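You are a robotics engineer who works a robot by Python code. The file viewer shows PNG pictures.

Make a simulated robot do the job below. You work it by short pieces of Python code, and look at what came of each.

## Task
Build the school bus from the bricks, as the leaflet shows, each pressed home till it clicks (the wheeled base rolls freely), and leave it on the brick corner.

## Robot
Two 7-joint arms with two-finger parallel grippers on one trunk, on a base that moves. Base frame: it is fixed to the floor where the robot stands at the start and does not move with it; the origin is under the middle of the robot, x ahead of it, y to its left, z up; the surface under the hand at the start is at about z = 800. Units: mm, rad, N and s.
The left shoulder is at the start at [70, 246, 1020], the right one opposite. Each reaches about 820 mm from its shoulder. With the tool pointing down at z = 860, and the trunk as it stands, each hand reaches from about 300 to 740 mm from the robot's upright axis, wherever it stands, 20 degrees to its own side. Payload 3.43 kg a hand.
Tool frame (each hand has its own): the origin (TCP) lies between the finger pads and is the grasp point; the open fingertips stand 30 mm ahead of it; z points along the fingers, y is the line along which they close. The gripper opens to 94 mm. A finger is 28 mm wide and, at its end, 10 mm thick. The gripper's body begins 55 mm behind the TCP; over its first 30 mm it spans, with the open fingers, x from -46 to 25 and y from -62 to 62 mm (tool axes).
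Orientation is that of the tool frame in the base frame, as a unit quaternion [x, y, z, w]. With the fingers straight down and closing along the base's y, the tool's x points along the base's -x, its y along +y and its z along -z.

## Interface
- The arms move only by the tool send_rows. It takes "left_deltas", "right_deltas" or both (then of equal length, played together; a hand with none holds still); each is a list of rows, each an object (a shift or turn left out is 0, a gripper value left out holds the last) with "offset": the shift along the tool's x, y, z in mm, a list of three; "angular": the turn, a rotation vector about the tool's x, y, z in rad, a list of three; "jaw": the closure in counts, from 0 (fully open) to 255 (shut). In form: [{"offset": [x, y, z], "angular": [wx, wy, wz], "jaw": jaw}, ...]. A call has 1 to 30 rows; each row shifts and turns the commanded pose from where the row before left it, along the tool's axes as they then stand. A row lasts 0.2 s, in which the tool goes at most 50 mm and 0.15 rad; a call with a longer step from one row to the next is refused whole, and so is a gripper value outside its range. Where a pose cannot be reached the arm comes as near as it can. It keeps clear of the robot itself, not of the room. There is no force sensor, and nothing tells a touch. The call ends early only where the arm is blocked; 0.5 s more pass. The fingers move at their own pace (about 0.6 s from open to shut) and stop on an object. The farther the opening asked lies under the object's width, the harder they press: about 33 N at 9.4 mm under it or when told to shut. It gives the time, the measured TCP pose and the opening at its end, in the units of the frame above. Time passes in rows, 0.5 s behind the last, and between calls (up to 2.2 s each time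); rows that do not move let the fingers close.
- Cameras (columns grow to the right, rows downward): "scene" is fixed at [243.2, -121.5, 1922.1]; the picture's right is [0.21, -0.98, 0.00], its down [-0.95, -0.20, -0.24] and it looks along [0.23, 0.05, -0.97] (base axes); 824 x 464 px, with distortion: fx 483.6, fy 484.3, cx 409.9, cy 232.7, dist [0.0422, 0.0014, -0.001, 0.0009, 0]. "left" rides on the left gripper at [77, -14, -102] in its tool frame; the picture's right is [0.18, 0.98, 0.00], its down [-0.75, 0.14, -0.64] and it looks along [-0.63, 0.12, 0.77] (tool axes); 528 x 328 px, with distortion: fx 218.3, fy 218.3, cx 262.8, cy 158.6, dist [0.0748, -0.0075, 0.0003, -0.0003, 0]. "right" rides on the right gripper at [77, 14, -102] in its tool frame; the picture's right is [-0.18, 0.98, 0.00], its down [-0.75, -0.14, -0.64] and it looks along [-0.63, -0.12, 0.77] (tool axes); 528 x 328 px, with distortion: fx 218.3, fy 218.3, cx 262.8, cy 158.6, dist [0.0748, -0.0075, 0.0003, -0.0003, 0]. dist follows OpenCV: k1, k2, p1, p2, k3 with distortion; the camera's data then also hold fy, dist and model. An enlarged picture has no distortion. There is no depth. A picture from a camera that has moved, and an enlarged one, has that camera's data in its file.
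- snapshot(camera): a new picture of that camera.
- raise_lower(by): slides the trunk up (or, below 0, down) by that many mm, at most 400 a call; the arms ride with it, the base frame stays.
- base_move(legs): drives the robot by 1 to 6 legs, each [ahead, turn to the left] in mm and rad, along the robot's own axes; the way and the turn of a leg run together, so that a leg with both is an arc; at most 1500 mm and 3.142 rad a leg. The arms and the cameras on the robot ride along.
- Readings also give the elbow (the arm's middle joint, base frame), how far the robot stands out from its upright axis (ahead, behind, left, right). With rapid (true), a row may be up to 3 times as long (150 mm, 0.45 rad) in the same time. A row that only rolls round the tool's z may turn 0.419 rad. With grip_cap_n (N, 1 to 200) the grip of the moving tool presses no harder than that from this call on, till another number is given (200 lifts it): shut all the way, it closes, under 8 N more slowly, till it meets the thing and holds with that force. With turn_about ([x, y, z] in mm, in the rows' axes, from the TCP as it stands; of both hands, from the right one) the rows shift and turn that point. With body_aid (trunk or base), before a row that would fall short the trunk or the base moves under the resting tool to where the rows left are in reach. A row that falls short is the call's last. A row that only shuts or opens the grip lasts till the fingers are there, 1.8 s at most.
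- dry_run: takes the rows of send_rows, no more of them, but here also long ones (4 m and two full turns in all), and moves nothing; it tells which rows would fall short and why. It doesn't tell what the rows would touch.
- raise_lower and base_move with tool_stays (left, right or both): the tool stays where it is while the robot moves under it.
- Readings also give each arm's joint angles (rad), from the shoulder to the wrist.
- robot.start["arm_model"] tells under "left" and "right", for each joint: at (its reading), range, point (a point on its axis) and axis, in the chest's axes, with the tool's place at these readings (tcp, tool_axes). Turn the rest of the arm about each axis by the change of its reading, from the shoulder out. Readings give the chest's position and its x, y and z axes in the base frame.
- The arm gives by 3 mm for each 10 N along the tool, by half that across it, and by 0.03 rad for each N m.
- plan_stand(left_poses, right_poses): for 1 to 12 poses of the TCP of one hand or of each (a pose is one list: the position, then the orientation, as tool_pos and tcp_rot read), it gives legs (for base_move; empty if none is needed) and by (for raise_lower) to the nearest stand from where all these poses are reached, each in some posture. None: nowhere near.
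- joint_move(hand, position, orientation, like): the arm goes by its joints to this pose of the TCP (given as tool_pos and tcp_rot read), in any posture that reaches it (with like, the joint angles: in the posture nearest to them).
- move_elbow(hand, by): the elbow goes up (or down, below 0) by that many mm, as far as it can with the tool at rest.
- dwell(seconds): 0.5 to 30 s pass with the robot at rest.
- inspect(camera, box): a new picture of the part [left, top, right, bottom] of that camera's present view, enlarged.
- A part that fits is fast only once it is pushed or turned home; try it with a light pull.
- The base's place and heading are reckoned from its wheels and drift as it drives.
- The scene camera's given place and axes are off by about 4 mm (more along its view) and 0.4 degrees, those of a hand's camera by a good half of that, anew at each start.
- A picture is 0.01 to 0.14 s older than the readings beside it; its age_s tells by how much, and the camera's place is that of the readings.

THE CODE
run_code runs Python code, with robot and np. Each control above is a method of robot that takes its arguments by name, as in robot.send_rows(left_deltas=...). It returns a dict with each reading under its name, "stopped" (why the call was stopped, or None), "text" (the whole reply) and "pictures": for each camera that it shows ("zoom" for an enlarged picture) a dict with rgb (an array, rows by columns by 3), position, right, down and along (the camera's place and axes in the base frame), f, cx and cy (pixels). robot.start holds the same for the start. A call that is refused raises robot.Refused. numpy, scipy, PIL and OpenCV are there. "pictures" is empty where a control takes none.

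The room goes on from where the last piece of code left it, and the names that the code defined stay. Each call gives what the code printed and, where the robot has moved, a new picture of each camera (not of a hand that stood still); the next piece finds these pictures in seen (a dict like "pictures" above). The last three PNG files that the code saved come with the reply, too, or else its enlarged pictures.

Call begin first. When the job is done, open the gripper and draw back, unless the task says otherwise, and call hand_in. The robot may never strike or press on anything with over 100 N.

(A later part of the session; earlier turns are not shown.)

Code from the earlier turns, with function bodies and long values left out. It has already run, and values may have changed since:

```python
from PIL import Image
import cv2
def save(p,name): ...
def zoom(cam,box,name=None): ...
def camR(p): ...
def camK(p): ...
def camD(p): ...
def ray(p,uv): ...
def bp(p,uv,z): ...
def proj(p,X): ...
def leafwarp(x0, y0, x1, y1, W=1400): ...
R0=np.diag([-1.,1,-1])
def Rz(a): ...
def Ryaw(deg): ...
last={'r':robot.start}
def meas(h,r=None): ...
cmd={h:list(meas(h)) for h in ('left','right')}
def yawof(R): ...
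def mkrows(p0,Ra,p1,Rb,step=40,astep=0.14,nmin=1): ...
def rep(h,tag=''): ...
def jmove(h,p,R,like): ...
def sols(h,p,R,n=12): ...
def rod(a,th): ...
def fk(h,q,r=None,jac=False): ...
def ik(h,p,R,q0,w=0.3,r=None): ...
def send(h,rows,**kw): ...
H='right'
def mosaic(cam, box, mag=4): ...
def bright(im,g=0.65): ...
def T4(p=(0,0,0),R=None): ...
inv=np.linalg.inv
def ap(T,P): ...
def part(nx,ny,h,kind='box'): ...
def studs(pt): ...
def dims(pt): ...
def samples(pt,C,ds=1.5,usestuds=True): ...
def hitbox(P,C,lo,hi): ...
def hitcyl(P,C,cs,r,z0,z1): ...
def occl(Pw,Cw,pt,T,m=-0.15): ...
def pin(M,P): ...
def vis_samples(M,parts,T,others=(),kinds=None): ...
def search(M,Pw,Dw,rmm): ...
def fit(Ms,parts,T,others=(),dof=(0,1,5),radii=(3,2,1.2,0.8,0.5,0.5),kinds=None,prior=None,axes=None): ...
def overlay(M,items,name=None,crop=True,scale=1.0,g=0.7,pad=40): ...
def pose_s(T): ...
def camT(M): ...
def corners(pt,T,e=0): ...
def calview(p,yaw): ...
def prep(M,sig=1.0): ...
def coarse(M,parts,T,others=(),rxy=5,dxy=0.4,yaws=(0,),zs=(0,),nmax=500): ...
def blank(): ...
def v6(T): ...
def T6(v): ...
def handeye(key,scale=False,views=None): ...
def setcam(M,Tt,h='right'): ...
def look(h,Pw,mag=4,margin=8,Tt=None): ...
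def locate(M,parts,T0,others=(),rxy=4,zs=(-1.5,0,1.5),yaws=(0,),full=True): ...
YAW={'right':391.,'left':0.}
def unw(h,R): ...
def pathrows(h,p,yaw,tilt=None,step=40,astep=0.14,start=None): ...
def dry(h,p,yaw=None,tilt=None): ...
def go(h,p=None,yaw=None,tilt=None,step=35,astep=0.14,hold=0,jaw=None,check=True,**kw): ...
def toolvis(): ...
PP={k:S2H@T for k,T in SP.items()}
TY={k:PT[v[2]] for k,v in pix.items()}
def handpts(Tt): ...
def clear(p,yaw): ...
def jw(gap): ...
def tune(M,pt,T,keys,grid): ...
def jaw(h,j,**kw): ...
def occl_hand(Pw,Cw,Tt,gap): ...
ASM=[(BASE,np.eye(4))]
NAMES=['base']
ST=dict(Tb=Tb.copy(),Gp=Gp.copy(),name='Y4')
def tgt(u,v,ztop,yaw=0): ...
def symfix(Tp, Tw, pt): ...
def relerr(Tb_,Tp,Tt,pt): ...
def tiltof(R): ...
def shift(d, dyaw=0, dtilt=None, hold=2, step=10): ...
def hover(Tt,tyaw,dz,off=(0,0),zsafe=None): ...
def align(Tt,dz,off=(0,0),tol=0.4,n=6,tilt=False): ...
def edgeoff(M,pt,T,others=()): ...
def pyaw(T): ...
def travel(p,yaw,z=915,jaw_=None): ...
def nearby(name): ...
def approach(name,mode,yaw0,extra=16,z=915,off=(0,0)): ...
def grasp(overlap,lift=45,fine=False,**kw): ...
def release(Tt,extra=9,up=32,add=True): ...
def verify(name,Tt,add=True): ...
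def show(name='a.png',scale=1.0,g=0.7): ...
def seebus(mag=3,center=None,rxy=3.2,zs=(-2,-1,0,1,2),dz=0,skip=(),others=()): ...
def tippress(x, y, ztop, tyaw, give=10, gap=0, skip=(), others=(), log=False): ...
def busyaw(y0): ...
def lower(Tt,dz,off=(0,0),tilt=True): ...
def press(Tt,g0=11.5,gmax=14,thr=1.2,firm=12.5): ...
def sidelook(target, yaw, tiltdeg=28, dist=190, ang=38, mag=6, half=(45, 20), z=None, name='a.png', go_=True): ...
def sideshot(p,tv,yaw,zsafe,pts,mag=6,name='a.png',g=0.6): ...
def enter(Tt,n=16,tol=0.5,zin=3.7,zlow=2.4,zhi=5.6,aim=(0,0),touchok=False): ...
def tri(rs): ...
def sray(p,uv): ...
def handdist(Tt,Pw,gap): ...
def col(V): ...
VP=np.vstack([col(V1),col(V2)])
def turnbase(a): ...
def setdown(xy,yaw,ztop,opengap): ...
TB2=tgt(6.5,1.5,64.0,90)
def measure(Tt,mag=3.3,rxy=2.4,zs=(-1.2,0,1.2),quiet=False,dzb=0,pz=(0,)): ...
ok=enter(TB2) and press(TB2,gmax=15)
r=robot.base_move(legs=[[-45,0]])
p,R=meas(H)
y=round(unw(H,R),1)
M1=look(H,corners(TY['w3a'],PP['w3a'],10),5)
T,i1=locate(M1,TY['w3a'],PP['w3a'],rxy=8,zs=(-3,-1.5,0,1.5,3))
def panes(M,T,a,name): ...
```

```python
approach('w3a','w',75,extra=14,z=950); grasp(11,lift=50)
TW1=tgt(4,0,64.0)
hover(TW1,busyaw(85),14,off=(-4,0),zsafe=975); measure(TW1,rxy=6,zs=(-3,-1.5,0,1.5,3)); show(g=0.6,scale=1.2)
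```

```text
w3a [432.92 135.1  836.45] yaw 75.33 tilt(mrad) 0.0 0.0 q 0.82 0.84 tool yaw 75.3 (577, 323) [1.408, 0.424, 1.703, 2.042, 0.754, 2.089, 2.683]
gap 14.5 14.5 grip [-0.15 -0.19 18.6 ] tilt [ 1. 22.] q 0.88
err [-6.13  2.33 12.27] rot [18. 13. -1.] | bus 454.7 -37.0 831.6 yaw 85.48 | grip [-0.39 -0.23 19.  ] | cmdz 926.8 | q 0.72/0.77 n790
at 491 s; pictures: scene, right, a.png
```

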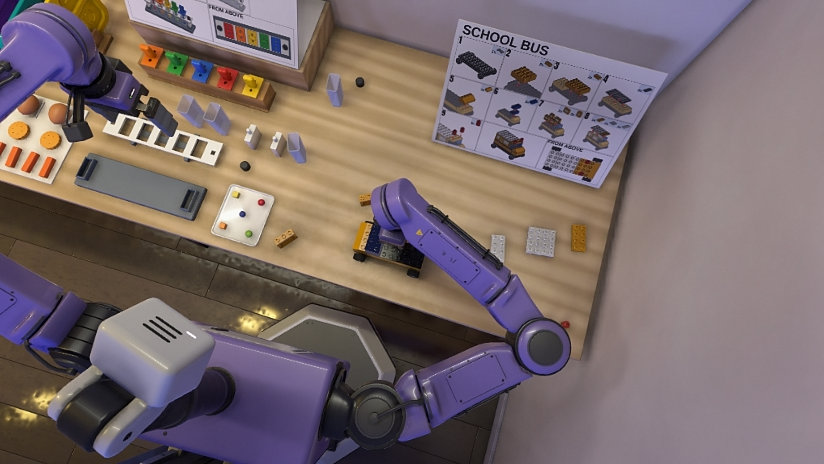

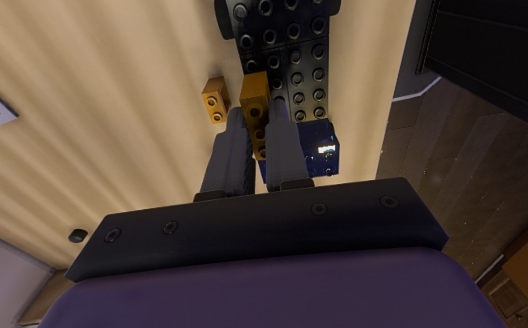

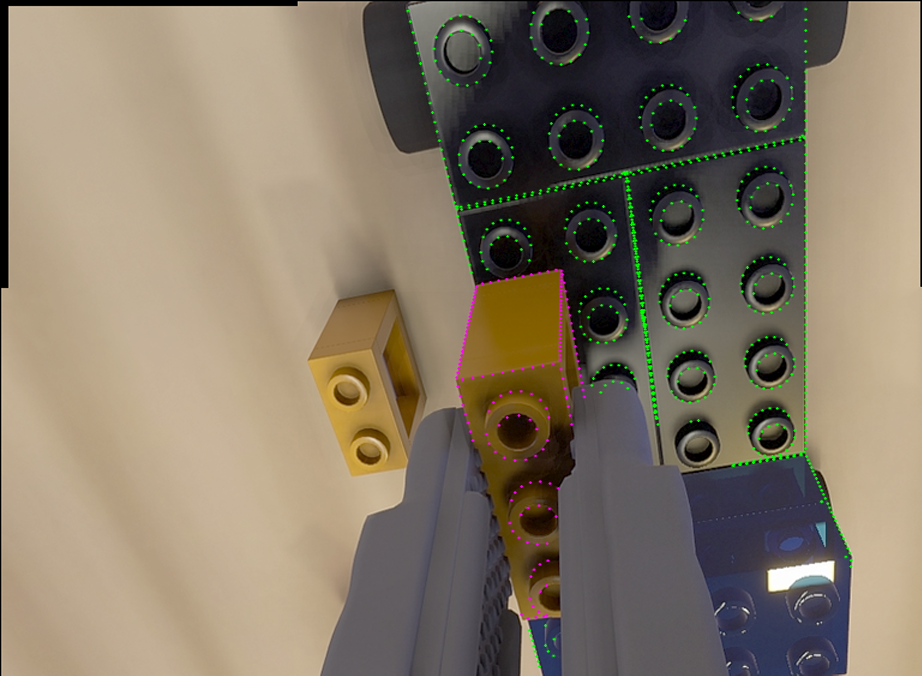

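```python
ST['mag']=5
measure(TW1,pz=(-1,0,1)); 
lower(TW1,9,(-2,0)); lower(TW1,6,(-0.5,0),tilt=True)
ok=enter(TW1,aim=(-0.1,0),zlow=2.9); print(ok)
overlay(ST['M'],[(TY['w3a'],ST['Tp'])],'a.png',scale=1.5,pad=90);
```

```text
err [-6.06  2.19 12.22] rot [18.  4. -7.] | bus 454.6 -37.3 831.3 yaw 85.56 | grip [-0.54 -0.37 19.21] | cmdz 926.8 | q 0.71/0.84 n796
err [ 0.01 -0.51  7.95] rot [10.  5.  1.] | bus 454.3 -38.7 832.4 yaw 85.36 | grip [-0.31 -0.38 19.1 ] | cmdz 923.5 | q 0.70/0.86 n810
err [-2.33 -0.62  6.46] rot [ -5. -10.  -3.] | bus 453.6 -37.2 832.1 yaw 85.50 | grip [-0.23 -0.34 18.97] | cmdz 921.6 | q 0.72/0.86 n793
err [0.41 1.04 7.31] rot [-5. -4. -2.] | bus 454.6 -37.6 831.2 yaw 85.45 | grip [-0.18 -0.32 18.89] | cmdz 921.3 | q 0.73/0.87 n798
err [ 0.59 -0.11  6.25] rot [ -6. -11.  -3.] | bus 454.2 -38.4 831.1 yaw 85.49 | grip [-0.19 -0.33 18.9 ] | cmdz 920.2 | q 0.72/0.86 n797
err [ 0.64 -0.03  6.33] rot [ -6. -11.  -3.] | bus 454.2 -39.0 830.9 yaw 85.49 | grip [-0.19 -0.34 18.92] | cmdz 920.2 | q 0.73/0.86 n799
err [-0.66  0.55  5.19] rot [ -7. -11.  -3.] | bus 454.8 -38.3 832.0 yaw 85.49 | grip [-0.16 -0.32 18.85] | cmdz 920.0 | q 0.72/0.87 n790
err [-0.59  0.52  5.26] rot [ -7. -11.  -3.] | bus 455.2 -38.0 832.0 yaw 85.48 | grip [-0.15 -0.32 18.83] | cmdz 920.0 | q 0.72/0.88 n791
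err [-0.3  -0.54  6.2 ] rot [ -8. -13.  -2.] | bus 454.6 -37.9 831.1 yaw 85.48 | grip [-0.1  -0.27 18.72] | cmdz 920.0 | q 0.73/0.88 n792
err [ 0.73 -0.41  6.05] rot [ -7. -11.  -2.] | bus 454.2 -38.7 831.2 yaw 85.51 | grip [-0.15 -0.3  18.84] | cmdz 920.0 | q 0.72/0.87 n794
err [-0.23 -0.69  6.74] rot [ -6. -12.  -2.] | bus 453.7 -38.4 830.5 yaw 85.47 | grip [-0.13 -0.29 18.78] | cmdz 920.0 | q 0.71/0.87 n792
err [0.43 0.3  5.77] rot [ -8. -11.  -3.] | bus 454.0 -38.9 830.9 yaw 85.50 | grip [-0.16 -0.31 18.85] | cmdz 919.5 | q 0.73/0.87 n799
err [-0.79 -0.16  5.63] rot [ -7. -11.  -3.] | bus 453.9 -38.1 831.0 yaw 85.48 | grip [-0.16 -0.31 18.83] | cmdz 919.5 | q 0.73/0.85 n792
err [-0.01  1.02  5.33] rot [ -4. -12.  -2.] | bus 455.1 -38.4 831.3 yaw 85.41 | grip [-0.11 -0.28 18.75] | cmdz 919.5 | q 0.75/0.88 n907
err [ 0.15 -0.33  5.29] rot [ -8. -12.  -3.] | bus 454.4 -38.6 831.4 yaw 85.49 | grip [-0.13 -0.29 18.79] | cmdz 919.5 | q 0.75/0.87 n792
err [ 0.51 -0.18  3.23] rot [ -8. -11.  -5.] | bus 454.5 -39.0 831.2 yaw 85.60 | grip [-0.18 -0.32 18.91] | cmdz 917.3 | q 0.75/0.86 n792
True
at 502 s; pictures: scene, right, a.png
```

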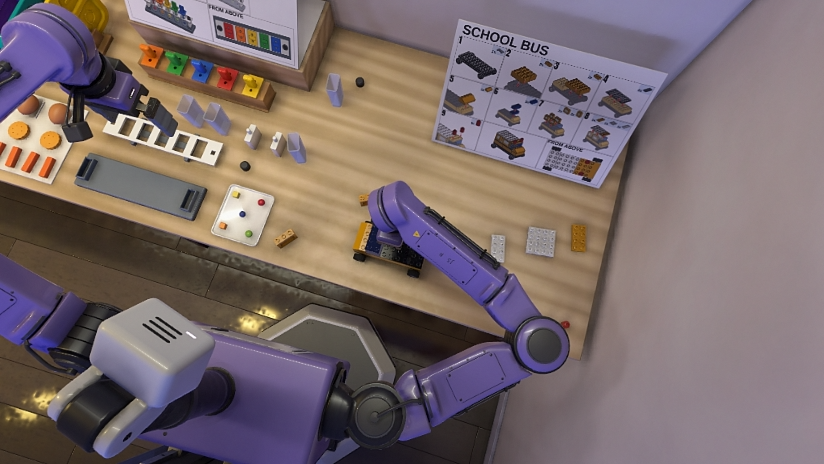

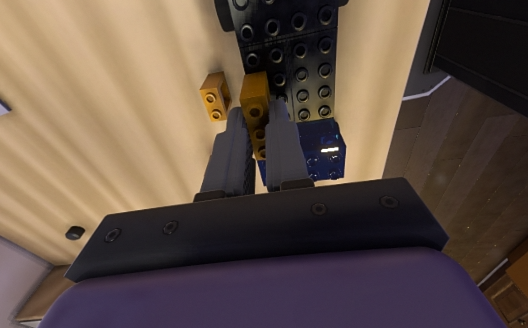

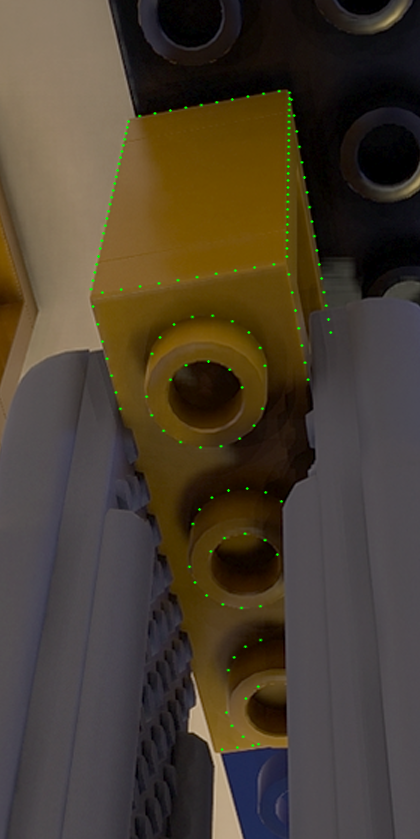

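```python
ST['zfree']=831.2
ok=press(TW1,g0=5.5,gmax=9,firm=8)
if ok: release(TW1,extra=7,up=26)
show(g=0.6)
```

```text
err [ 0.76 -0.2   0.47] rot [-14. -21.  -0.] | bus 454.4 -39.0 828.1 yaw 85.61 | grip [-0.06 -0.18 18.43] | cmdz 910.9 | q 0.75/0.88 n786
err [ 0.49 -0.05  0.18] rot [-13. -16.  -0.] | bus 454.3 -38.9 823.7 yaw 85.61 | grip [ 0.07 -0.16 18.25] | cmdz 906.0 | q 0.75/0.90 n788
   clicked give 7.5
verify w3a [ 0.75 -0.15 -0.77] [-7. -9.  2.] q 0.69/0.80 [453.99 -38.68 831.19] yaw 85.49 tilt(mrad) 0.2 -1.4
at 507 s; pictures: scene, right, a.png
```

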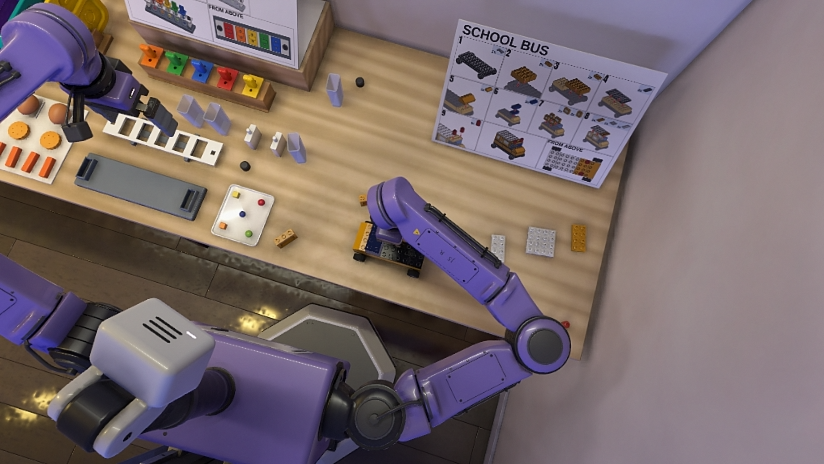

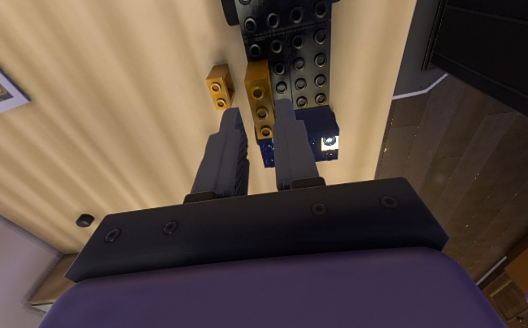

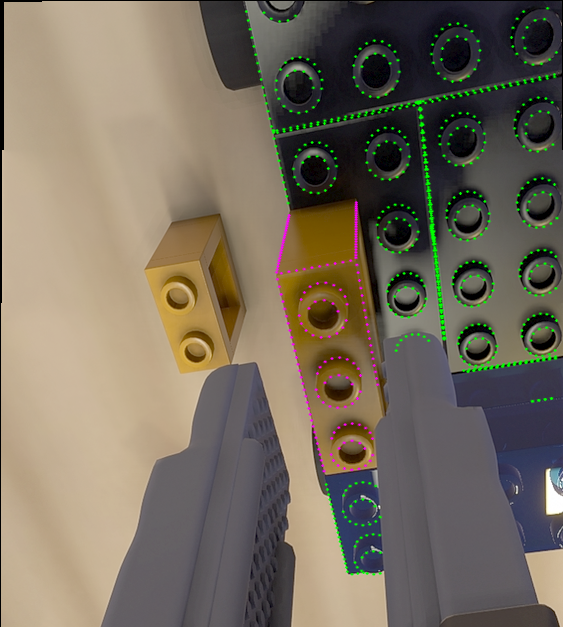

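```python
approach('w3b','w',137,extra=14,z=960); grasp(11,lift=50)
TW2=tgt(4,3,64.0)
hover(TW2,busyaw(85),14,off=(-4,0),zsafe=975); measure(TW2,rxy=6,zs=(-3,-1.5,0,1.5,3),pz=(-1,0,1))
lower(TW2,9,(-2,0)); lower(TW2,6,(-0.3,0),tilt=False)
ok=enter(TW2,aim=(0.15,0),zlow=2.9,n=22); print(ok); show(g=0.6,scale=0.7)
```

```text
w3b [427.65 205.82 836.64] yaw 136.88 tilt(mrad) 0.0 0.0 q 0.87 0.79 tool yaw 136.9 (657, 361) [1.552, 0.176, 1.578, 1.864, 0.932, 1.918, 1.775]
gap 14.5 14.4 grip [-1.38 -0.15 19.15] tilt [-5. -2.] q 0.91
err [-4.3   1.6  12.86] rot [-1.  8. -9.] | bus 456.1 -38.7 831.5 yaw 85.44 | grip [-1.75 -0.45 19.97] | cmdz 928.3 | q 0.77/0.86 n1023
err [-2.08 -0.55  9.84] rot [1. 1. 1.] | bus 455.5 -38.8 830.9 yaw 85.48 | grip [-1.75 -0.4  19.75] | cmdz 924.5 | q 0.76/0.89 n1029
err [-0.09 -0.11  6.29] rot [ 2. -1.  1.] | bus 455.4 -39.0 830.8 yaw 85.44 | grip [-1.68 -0.39 19.61] | cmdz 920.6 | q 0.80/0.93 n941
err [0.45 0.23 3.5 ] rot [ 2. -9.  1.] | bus 455.7 -39.6 831.5 yaw 85.41 | grip [-1.44 -0.36 19.52] | cmdz 918.4 | q 0.78/0.87 n887
True
at 523 s; pictures: scene, right, a.png
```

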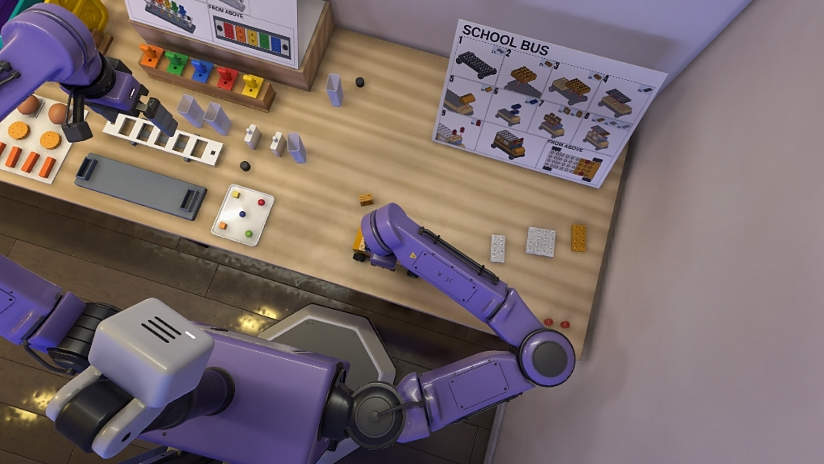

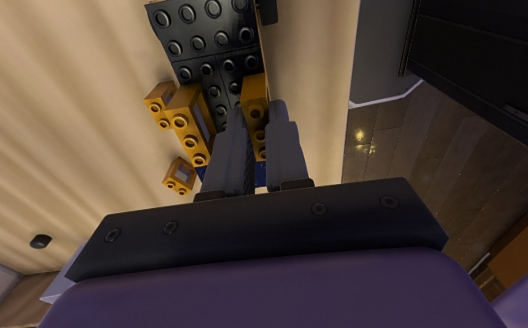

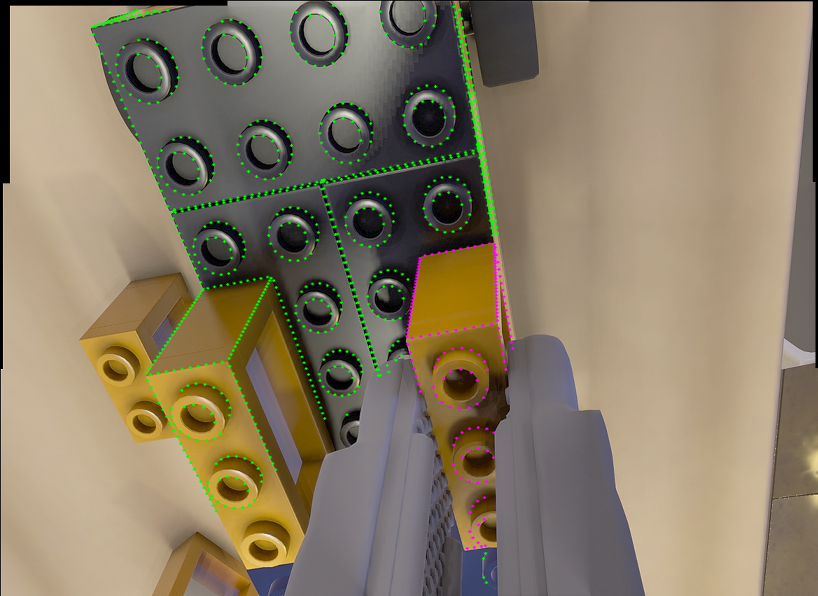

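```python
ST['zfree']=831.3
ok=press(TW2,g0=5.5,gmax=9,firm=8); assert ok
release(TW2,extra=7,up=26); show('b.png',0.8,0.6)
def buspts():
    P=[]
    for pt,T in ASM:
        a,b,h=dims(pt); P.append(ap(ST['Tb']@T,[[x,y,z] for x in np.linspace(-a,a,9) for y in np.linspace(-b,b,5) for z in(-h,-h/2,4.5)]))
    P.append(ap(ST['Tb'],[[x,y,z] for x in(-78,-64,-50,50,64,78) for y in(-48,-34,34,48) for z in(-3,-15)]))
    return np.vstack(P)
print(handdist(T4(PP['w2a'][:3,3]+[0,0,19],Ryaw(115)),np.vstack([buspts(),VP]),30),handdist(T4(PP['w2b'][:3,3]+[0,0,22],Ryaw(176)),buspts(),44))
approach('w2a','w',115,extra=14,z=960); grasp(11,lift=50)
TW3=tgt(0.5,0,64.0)
hover(TW3,busyaw(85),14,off=(-2,0),zsafe=975); measure(TW3,rxy=6,zs=(-3,-1.5,0,1.5,3),pz=(-1,0,1)); show(g=0.6,scale=0.7)
```

```text
err [0.46 0.14 3.31] rot [ -4. -14.   3.] | bus 455.4 -39.7 824.8 yaw 85.31 | grip [-1.48 -0.37 19.57] | cmdz 911.8 | q 0.77/0.84 n927
err [0.49 0.1  3.25] rot [ -4. -15.   2.] | bus 455.4 -39.8 824.3 yaw 85.33 | grip [-1.49 -0.38 19.6 ] | cmdz 911.3 | q 0.77/0.86 n927
err [ 0.67 -0.2  -0.  ] rot [ -6. -18.  10.] | bus 454.8 -39.6 826.8 yaw 85.38 | grip [-1.22 -0.15 18.88] | cmdz 909.8 | q 0.76/0.94 n924
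err [ 0.67 -0.2  -0.19] rot [ -5. -12.  10.] | bus 454.9 -39.4 823.5 yaw 85.42 | grip [-1.23 -0.13 18.92] | cmdz 906.3 | q 0.76/0.96 n922
   clicked give 7.8
verify w3b [ 0.76 -0.37 -0.41] [ -1. -12.   8.] q 0.76/0.88 [454.34 -40.66 830.31] yaw 85.48 tilt(mrad) 1.4 2.2
[19, 68, 89, 66, 69, 79, 24, 26, 19] [14, 99, 91, 18, 23, 17, 18, 23, 18]
w2a [557.4   47.17 835.77] yaw 114.54 tilt(mrad) 0.0 0.0 q 0.81 0.82 tool yaw 114.5 (491, 193) [1.55, 0.597, 1.592, 1.754, 0.932, 1.927, 1.644]
gap 14.8 14.8 grip [ 2.75 -0.2  20.07] tilt [1. 2.] q 0.91
err [-2.44  1.7  14.66] rot [7. 2. 8.] | bus 456.4 -40.5 831.0 yaw 85.25 | grip [ 3.32 -0.   18.86] | cmdz 928.4 | q 0.85/0.94 n565
at 540 s; pictures: scene, right, b.png, a.png
```

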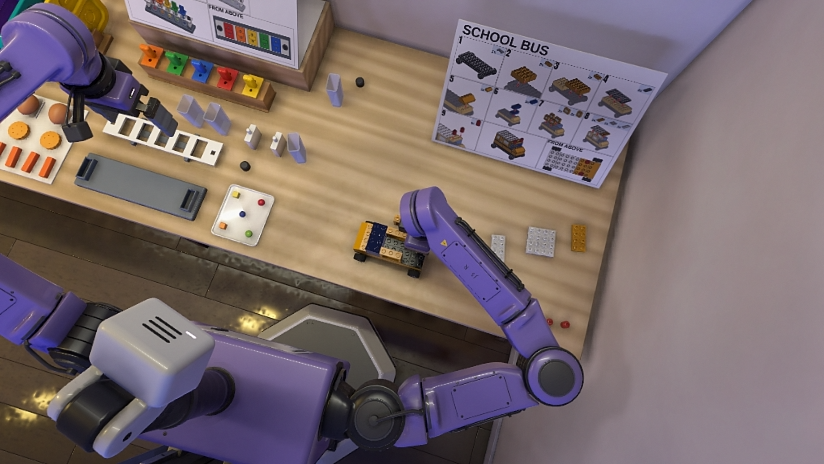

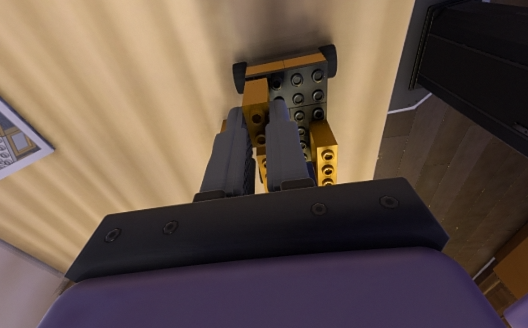

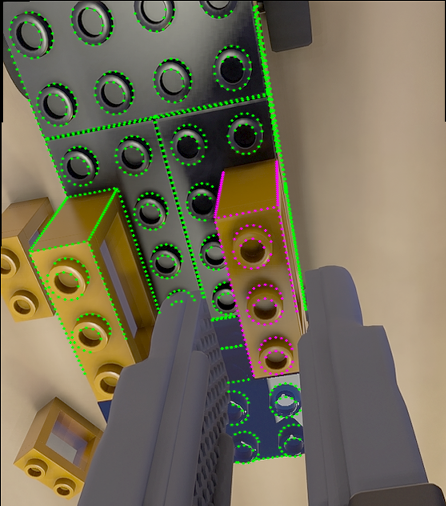

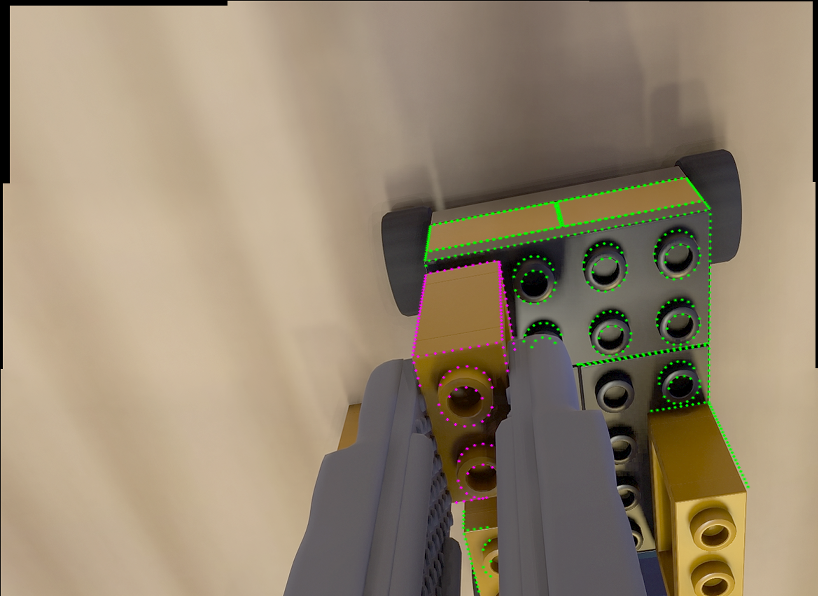

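```python
lower(TW3,6.3)
ok=enter(TW3,aim=(0.05,0),zlow=2.9,n=22) and press(TW3,g0=5,gmax=8.5,firm=7)
if ok: release(TW3,extra=7,up=26)
print(last['r']['right_elbow']); show(g=0.6)
```

```text
err [-0.88 -1.18  8.3 ] rot [-13.  -4.  -4.] | bus 454.5 -39.7 829.4 yaw 85.48 | grip [ 3.44 -0.   18.75] | cmdz 920.0 | q 0.81/0.95 n589
err [-1.24 -0.34  6.3 ] rot [-13.  -5.  -4.] | bus 454.5 -38.6 829.3 yaw 85.49 | grip [ 3.48 -0.01 18.7 ] | cmdz 917.9 | q 0.82/0.96 n560
err [ 0.18 -1.08  5.7 ] rot [-13.  -3.  -3.] | bus 453.1 -38.7 829.8 yaw 85.72 | grip [ 3.45 -0.01 18.73] | cmdz 917.8 | q 0.83/0.95 n589
err [0.55 0.75 5.52] rot [-3. -5. -0.] | bus 454.6 -39.3 829.8 yaw 85.54 | grip [ 3.5  -0.   18.66] | cmdz 917.8 | q 0.82/0.97 n581
err [0.37 0.59 5.62] rot [-7. -5. -2.] | bus 454.8 -39.6 829.8 yaw 85.63 | grip [ 3.48 -0.01 18.69] | cmdz 917.8 | q 0.82/0.97 n585
err [-0.46  0.21  5.29] rot [-2. -5. -0.] | bus 455.1 -39.0 830.0 yaw 85.56 | grip [ 3.51 -0.01 18.65] | cmdz 917.8 | q 0.82/0.97 n577
err [ 0.7  -0.62  5.2 ] rot [-12.  -2.  -2.] | bus 453.9 -39.7 830.1 yaw 85.72 | grip [ 3.3  -0.03 18.93] | cmdz 917.8 | q 0.80/0.96 n591
err [0.26 0.67 4.79] rot [-2. -3.  0.] | bus 455.2 -39.8 830.5 yaw 85.55 | grip [ 3.46 -0.02 18.71] | cmdz 917.8 | q 0.82/0.97 n577
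err [-0.66 -0.4   4.92] rot [-12.  -4.  -3.] | bus 454.3 -39.0 830.5 yaw 85.73 | grip [ 3.41 -0.02 18.8 ] | cmdz 917.8 | q 0.81/0.96 n562
err [ 0.36 -0.2   5.86] rot [-12.  -4.  -2.] | bus 454.1 -39.5 829.6 yaw 85.71 | grip [ 3.44 -0.   18.74] | cmdz 917.8 | q 0.81/0.96 n590
err [-0.11 -0.05  4.16] rot [-12.  -4.  -4.] | bus 454.2 -39.1 829.1 yaw 85.79 | grip [ 3.47 -0.02 18.7 ] | cmdz 915.6 | q 0.81/0.98 n559
err [-0.09 -0.04  3.65] rot [-13.  -5.  -3.] | bus 454.2 -39.1 828.5 yaw 85.78 | grip [ 3.51 -0.01 18.66] | cmdz 914.4 | q 0.81/0.97 n550
err [ 0.06 -0.22  0.73] rot [-17.  -5. -10.] | bus 454.1 -39.0 827.0 yaw 85.82 | grip [ 3.43 -0.12 18.75] | cmdz 909.9 | q 0.80/0.96 n537
err [ 0.06 -0.2   0.62] rot [-17.  -1.  -7.] | bus 454.0 -39.1 823.2 yaw 85.84 | grip [ 3.43 -0.09 18.68] | cmdz 905.7 | q 0.82/0.95 n536
   clicked give 6.7
verify w2a [ 0.8  -0.55 -0.69] [ -6. -10.  -5.] q 0.79/0.89 [454.97 -39.27 830.01] yaw 85.53 tilt(mrad) -6.5 -2.0
[258.6, -360.3, 1084.6]
at 554 s; pictures: scene, right, a.png
```

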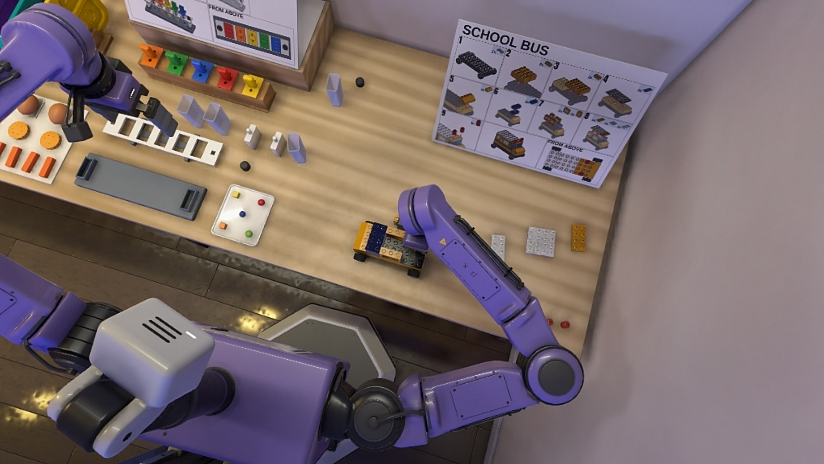

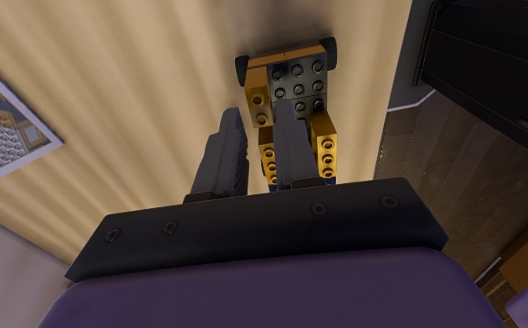

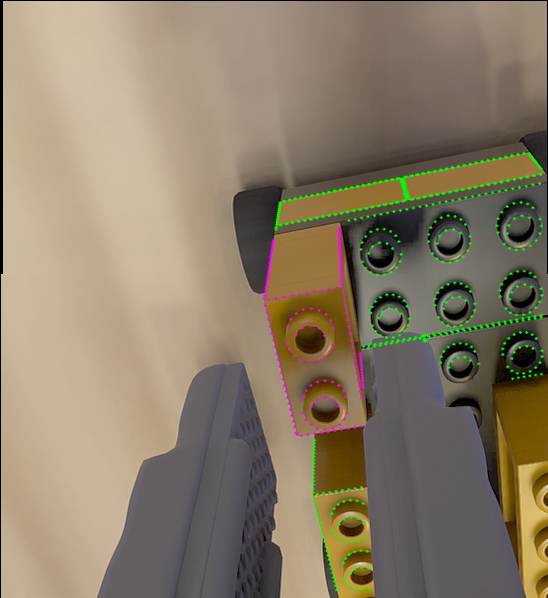

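```python
print(handdist(T4(PP['w2b'][:3,3]+[0,0,21],Ryaw(176)),buspts(),44))
approach('w2b','l',176,extra=12,z=960); grasp(9,lift=20)
go(H,cmd[H][0]+[45,0,0],step=15)
setdown((590,-130),176,837.3,44)
approach('w2b','w',86,extra=14,z=930); grasp(11,lift=50)
TW4=tgt(0.5,3,64.0)
hover(TW4,busyaw(85),14,off=(-2,0),zsafe=975); measure(TW4,rxy=6,zs=(-3,-1.5,0,1.5,3),pz=(-1,0,1)); show(g=0.6,scale=0.7)
```

```text
[13, 98, 90, 19, 22, 17, 16, 23, 18]
w2b [522.91 -44.86 836.19] yaw 85.01 tilt(mrad) 0.0 0.0 q 0.93 0.89 tool yaw 175.0 (444, 189) [1.66, 0.922, 1.47, 1.984, 1.023, 1.847, 0.527]
gap 30.8 30.8 grip [-0.3  -0.09 21.47] tilt [-4. -5.] q 0.86
w2b [ 589.9  -130.35  836.7 ] yaw 85.38 tilt(mrad) 0.0 0.0 q 0.85 0.87 tool yaw 85.4 (324, 108) [1.553, 0.97, 1.588, 1.71, 0.942, 1.913, 1.731]
gap 14.9 14.8 grip [-1.28 -0.25 21.04] tilt [-9.  1.] q 0.92
err [-2.62  0.9  15.72] rot [ 3. 16.  6.] | bus 456.3 -39.5 829.8 yaw 85.33 | grip [-0.83 -0.09 20.1 ] | cmdz 929.1 | q 0.86/0.88 n553
at 581 s; pictures: scene, right, a.png
```

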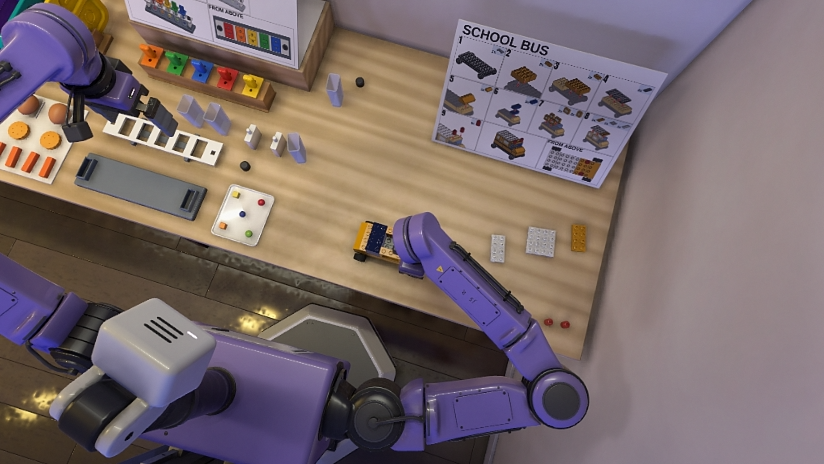

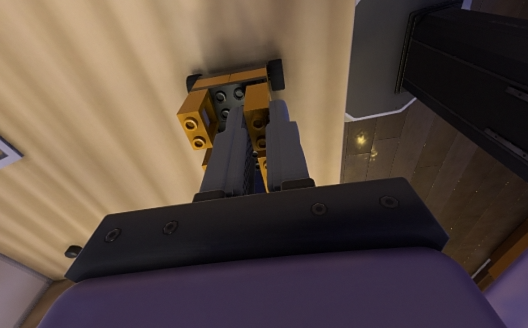

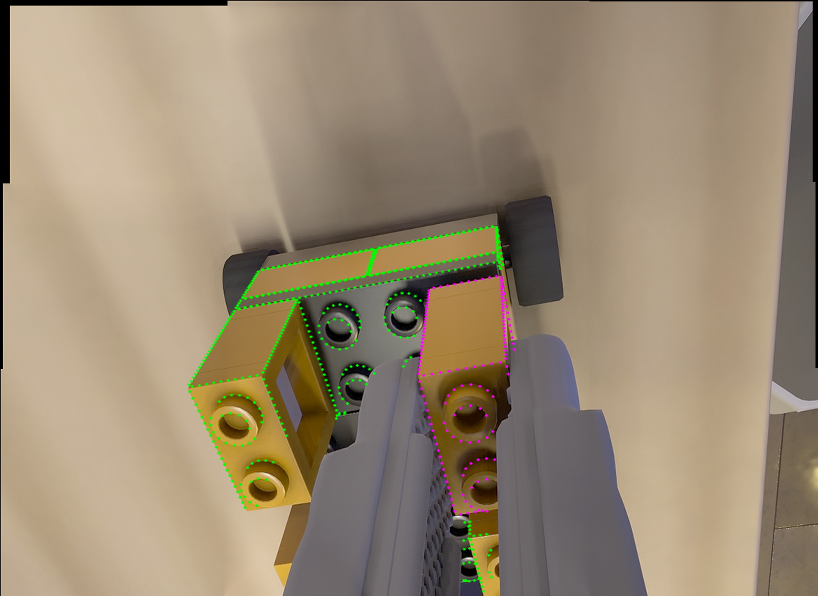

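```python
lower(TW4,6.3)
ok=enter(TW4,aim=(0.05,0),zlow=2.9,n=22) and press(TW4,g0=5,gmax=8.5,firm=7)
if ok: release(TW4,extra=7,up=26)
print(last['r']['right_elbow'],last['r']['right_joint angles'],NAMES); show(g=0.6)
```

```text
err [-1.14 -0.02  7.17] rot [-5. -5. -3.] | bus 455.5 -38.5 828.7 yaw 85.67 | grip [-0.64 -0.03 19.78] | cmdz 919.6 | q 0.87/0.92 n558
err [-0.3  -0.01  5.11] rot [-8. -6. -3.] | bus 455.6 -38.4 829.7 yaw 85.65 | grip [-0.66 -0.04 19.85] | cmdz 918.7 | q 0.84/0.92 n554
err [-0.11 -0.05  3.52] rot [-6. -6. -3.] | bus 455.6 -38.5 829.1 yaw 85.66 | grip [-0.68 -0.04 19.86] | cmdz 916.5 | q 0.84/0.92 n537
err [-0.16 -0.03  0.37] rot [-6. -2. -3.] | bus 455.5 -38.5 826.6 yaw 85.69 | grip [-0.66 -0.03 19.82] | cmdz 910.6 | q 0.87/0.91 n522
err [-0.06 -0.07  0.16] rot [-4.  3. -3.] | bus 455.4 -38.3 822.7 yaw 85.73 | grip [-0.7  -0.07 19.88] | cmdz 906.2 | q 0.86/0.89 n520
   clicked give 6.5
verify w2b [-0.97  0.38  1.73] [ 3. -1. -0.] q 0.80/0.75 [455.24 -37.68 829.22] yaw 85.69 tilt(mrad) 5.2 -2.8
[227.8, -368.6, 1081.7] [1.721, 1.302, 1.639, 2.347, 1.049, 2.072, 1.97] ['base', 'Y4', 'Y3', 'Y5', 'Y1', 'Y2', 'K2', 'K3', 'K1', 'K4', 'S', 'B2', 'B1', 'w3a', 'w3b', 'w2a']
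at 589 s; pictures: scene, right, a.png
```

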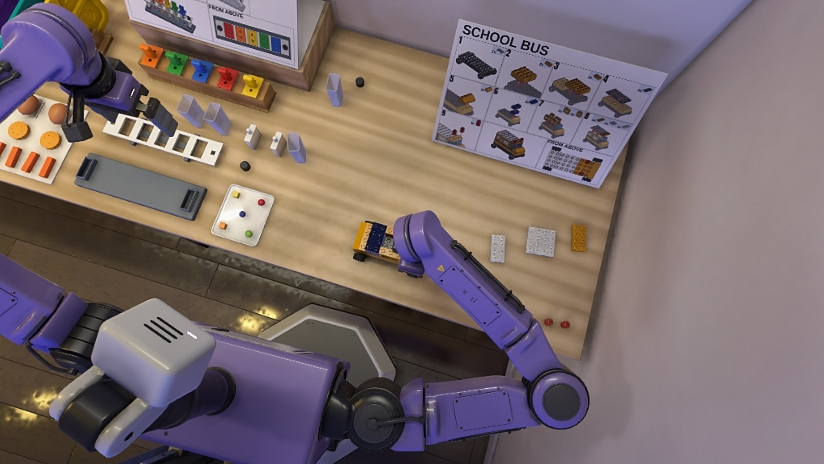

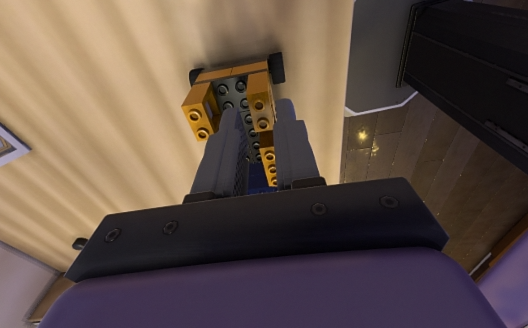

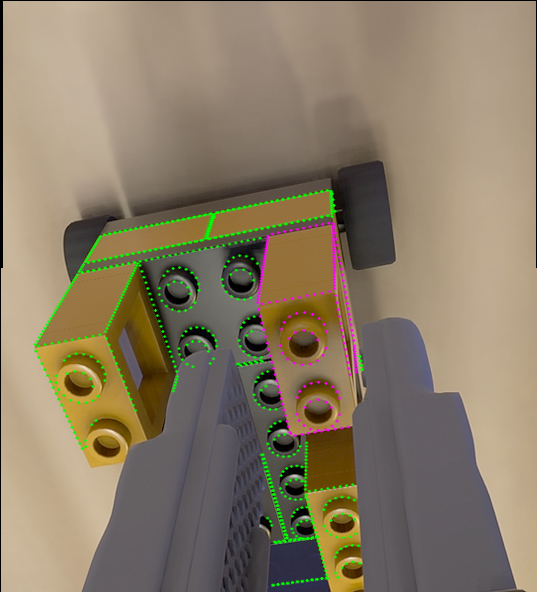

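```python
if 'w2b' not in NAMES: ASM.append((TY['w2b'],TW4)); NAMES.append('w2b')
def survey(views,ztop=64,mag=4.5):
    Ms=[]
    for (x,y,dz,yaw) in views:
        travel(ap(T4(ST['Tb'][:3,3],pyaw(ST['Tb'])),[x,y,ztop+30+dz]),busyaw(yaw) if yaw%90==85 else yaw,z=830+ztop+48,jaw_=0); go(H,hold=1)
        M=look(H,ap(ST['Tb'],[[a,b,c] for a in(-82,82) for b in(-34,34) for c in(-10,ztop+5)]),mag)
        Tb_,ib=locate(M,ASM,T4(ST['Tb'][:3,3],pyaw(ST['Tb'])),rxy=4.8,zs=(-3,-1.5,0,1.5,3)); print(yaw,pose_s(Tb_),'%.2f'%ib['inl'],ib['n']); ST['Tb']=Tb_
        Ms.append(setcam(dict(M),inv(Tb_)@M['cmd']))
    return Ms
def fitpieces(Ms,names):
    out={}
    for n in names:
        i=NAMES.index(n); pt,Tt=ASM[i]; oth=[]
        for k,(q,T) in enumerate(ASM):
            if k!=i: oth.append((q,T))
        Tp,info=fit_(Ms,pt,Tt,oth); b,rv=relerr(np.eye(4),Tp,Tt,pt); out[n]=Tp
        print('%-4s bottom'%n,b,'top',(Tp[:3,3]-Tt[:3,3]),'rot',np.round(rv),'q %.2f n%d'%(info['inl'],info['n']))
    return out
_occl=occl
def fit_(Ms,pt,Tt,oth):
    global occl
    occl=lambda Pw,Cw,q,T,m=-0.15:_occl(Pw,Cw,q,T,min(m,0.1))
    try: return fit(Ms,pt,Tt,oth,dof=range(6) if pt['kind']!='round' else range(5),radii=(1.0,.8,.6,.5,.4,.4))
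    finally: occl=_occl
go(H,cmd[H][0]+[0,0,15])
Ms=survey([(-50,0,22,85),(-10,-25,22,175),(10,0,22,265),(-10,25,22,355)])
FP=fitpieces(Ms,['w3a','w3b','w2a','w2b','B1','B2','S'])
overlay(Ms[1],[(ASM,np.eye(4))],'a.png',scale=1.0,g=0.6);
```

```text
85 [454.1  -40.75 831.73] yaw 85.84 tilt(mrad) -0.2 -0.6 0.79 1873
175 [454.2  -38.89 830.95] yaw 85.65 tilt(mrad) -0.0 -4.2 0.83 2260
265 [455.35 -38.28 830.4 ] yaw 85.40 tilt(mrad) -3.4 -3.0 0.83 1688
355 [456.07 -38.62 830.19] yaw 85.55 tilt(mrad) 0.1 5.4 0.85 2300
w3a  bottom [-0.02 -0.03  0.19] top [0.05 0.24 0.18] rot [-7.  2.  2.] q 0.91 n911
w3b  bottom [-0.08 -0.03  0.14] top [-0.01 -0.17  0.14] rot [ 4.  2. 10.] q 0.91 n893
w2a  bottom [ 0.01 -0.03  0.12] top [0.01 0.15 0.12] rot [-5. -0.  0.] q 0.92 n636
w2b  bottom [-0.07 -0.04  0.18] top [-0.05 -0.07  0.18] rot [ 1.  0. -3.] q 0.86 n656
B1   bottom [-0.21  0.    0.09] top [-0.03 -0.02  0.09] rot [ 1.  9. -0.] q 0.84 n1054
B2   bottom [0.03 0.58 0.13] top [0.01 0.09 0.12] rot [26. -1. -1.] q 0.86 n117
S    bottom [-0.02  0.01  0.01] top [-0.01 -0.03  0.01] rot [2. 1. 2.] q 0.90 n396
at 604 s; pictures: scene, right, a.png
```

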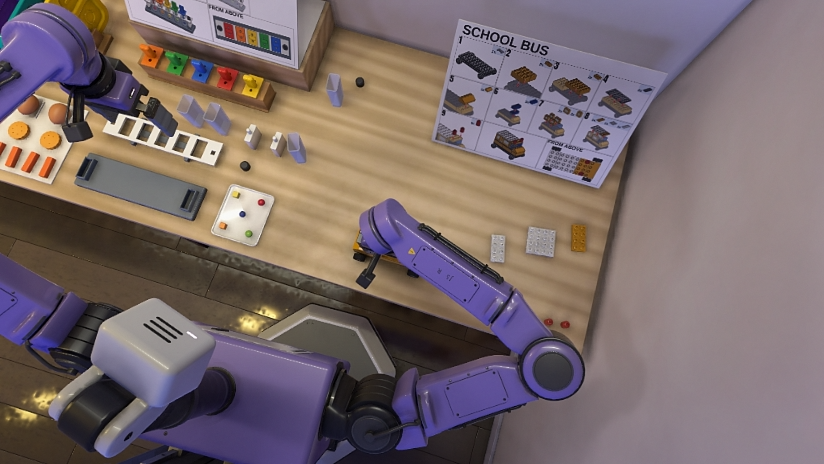

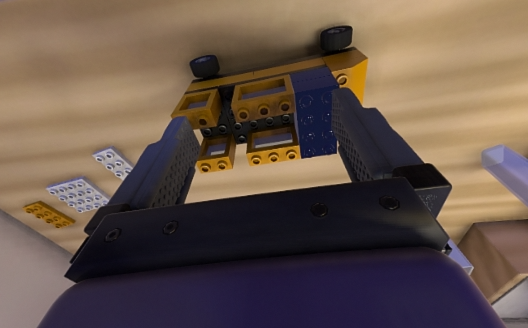

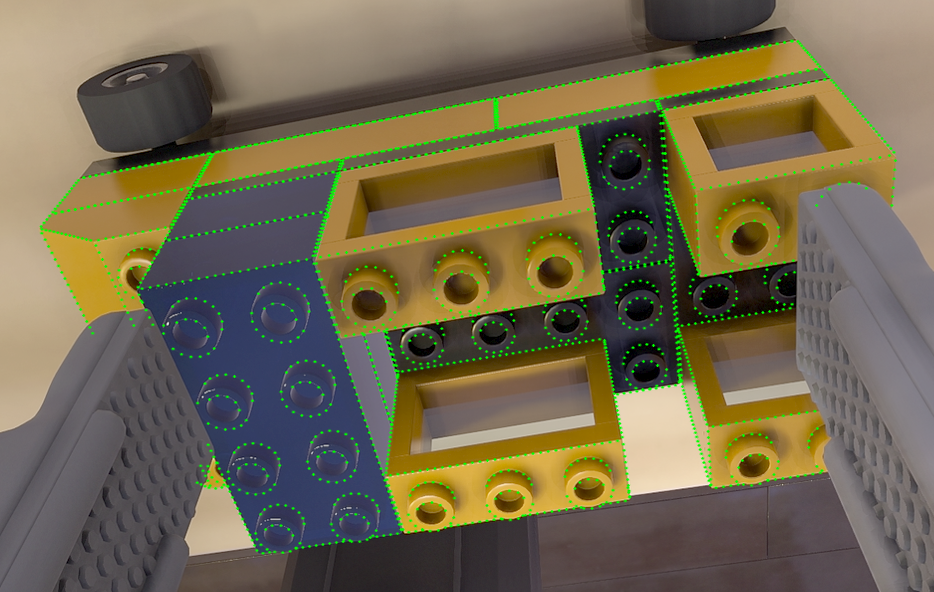

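```python
def wallgap():
    r=last['r']; x,y,h=r['robot x, y, heading']; ext=r['stands out'][3]; out=[]
    for P in (np.array(r['right_elbow']),np.array(r['right_tool_pos'])):
        xr=(P[0]-x)*np.cos(h)+(P[1]-y)*np.sin(h); W=np.array([x+xr*np.cos(h)+ext*np.sin(h),y+xr*np.sin(h)-ext*np.cos(h)]); out.append(round(W[1]+511+0.09*W[0]))
    return 'ext %.0f gap if elbow/wrist %s elbow %s'%(ext,out,r['right_elbow'])
travel([540,-300,950],277,z=950,jaw_=jw(76)); print(wallgap())
for y in (-380,-420,-440):
    go(H,[575,y,900],step=20,hold=1); print(y,wallgap())
blank()
```

```text
ext 584 gap if elbow/wrist [90, 107] elbow [213.8, -371.3, 1107.3]
-380 ext 584 gap if elbow/wrist [91, 109] elbow [238.9, -364.8, 1100.3]
-420 ext 614 gap if elbow/wrist [61, 79] elbow [240.2, -360.7, 1100.1]
-440 ext 634 gap if elbow/wrist [41, 59] elbow [248.8, -360.6, 1098.5]
at 612 s; pictures: scene, right, n.png
```

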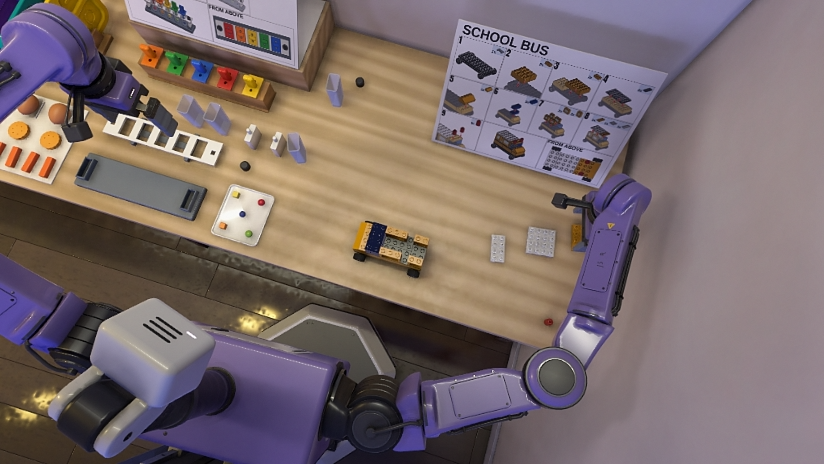

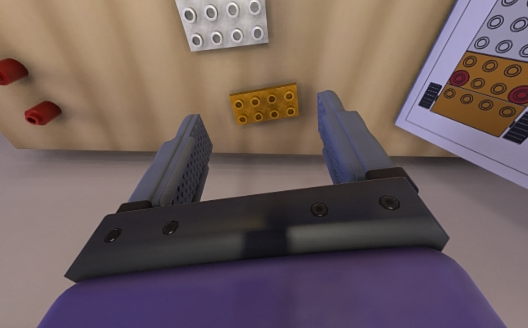

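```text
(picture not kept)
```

```python
ST['mag']=3.6
approach('YP','l',277,extra=12,z=895); print(wallgap()); grasp(3.6,lift=40,fine=True); print(wallgap())
go(H,[560,-330,900],step=25)
TR3=tgt(6.5,1.5,70.4,90)
hover(TR3,busyaw(265),14,zsafe=965); measure(TR3,rxy=6,zs=(-3,-1.5,0,1.5,3),pz=(-1,0,1)); show(g=0.6)
```

```text
YP [ 576.82 -459.98  804.02] yaw 6.48 tilt(mrad) 0.0 0.0 q 0.97 0.96 tool yaw 276.5 (36, 79) [1.789, 1.168, 1.117, 1.007, 1.267, 1.686, -2.431]
ext 656 gap if elbow/wrist [20, 37] elbow [259.4, -358.9, 1086.0]
   fine [ 0.23 -0.8   0.71]
   fine [-0.07  0.19  1.04]
   fine [ 0.04 -0.66  0.19]
gap 63.0 63.0 grip [-0.73 -0.13 26.47] tilt [-2.  1.] q 0.81
ext 654 gap if elbow/wrist [22, 39] elbow [256.1, -359.1, 1092.5]
err [ 3.07 -1.85 13.28] rot [ 9. 11.  4.] | bus 454.2 -42.0 830.9 yaw 85.27 | grip [-0.84 -0.17 26.57] | cmdz 941.1 | q 0.73/0.92 n1026
at 625 s; pictures: scene, right, a.png
```

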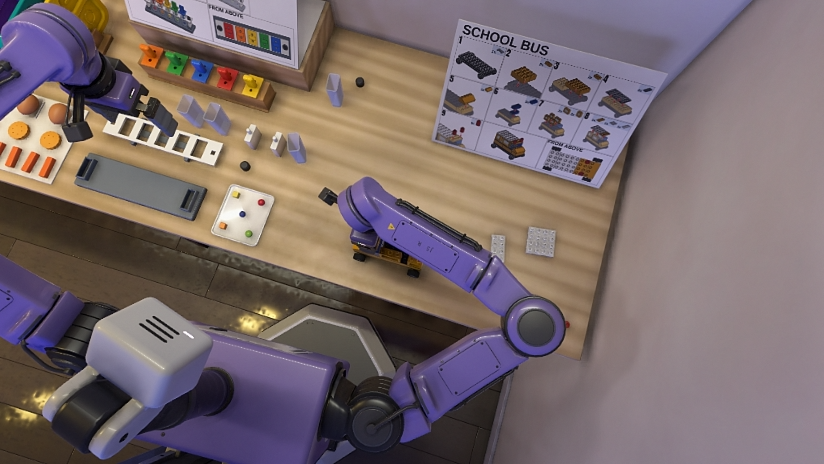

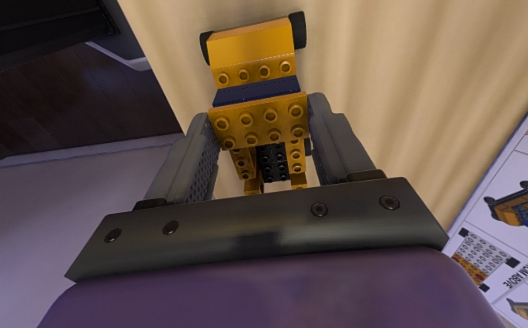

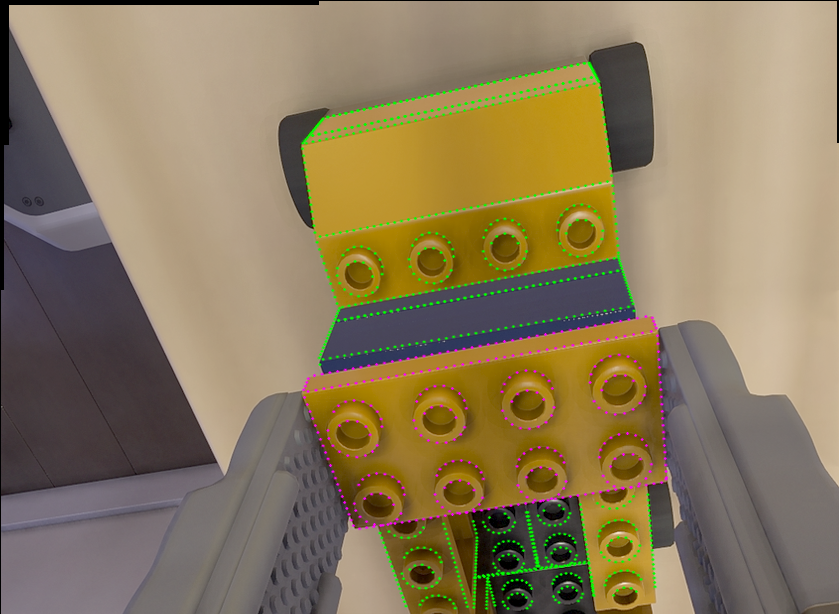

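```python
lower(TR3,6.3)
ok=enter(TR3,n=22) and press(TR3,gmax=15)
if ok: release(TR3,extra=8,up=26)
show(g=0.6)
```

```text
err [-2.6   0.54  6.96] rot [ 3.  1. -5.] | bus 455.1 -39.5 830.2 yaw 85.53 | grip [-0.85 -0.17 26.6 ] | cmdz 934.1 | q 0.76/0.94 n1086
err [-0.36  0.16  5.77] rot [ 2.  3. -5.] | bus 455.5 -39.1 830.6 yaw 85.82 | grip [-0.85 -0.16 26.6 ] | cmdz 933.3 | q 0.76/0.94 n1064
err [-0.67 -0.08  3.65] rot [ 2.  1. -5.] | bus 455.2 -38.8 830.6 yaw 85.81 | grip [-0.85 -0.16 26.61] | cmdz 931.1 | q 0.77/0.94 n1060
err [-0.46 -0.14  0.41] rot [-4. -2. -4.] | bus 454.8 -38.9 821.5 yaw 85.79 | grip [-0.71 -0.13 26.39] | cmdz 918.6 | q 0.79/0.94 n1008
err [-0.45 -0.09  0.03] rot [ 6.  1. -3.] | bus 455.0 -38.8 818.6 yaw 85.78 | grip [-0.68 -0.11 26.08] | cmdz 915.0 | q 0.79/0.93 n1000
   clicked give 11.9
verify YP [-0.5  -0.13  0.  ] [ 8.  6. -2.] q 0.73/0.93 [454.14 -38.75 831.49] yaw 85.73 tilt(mrad) -8.8 3.5
at 633 s; pictures: scene, right, a.png
```

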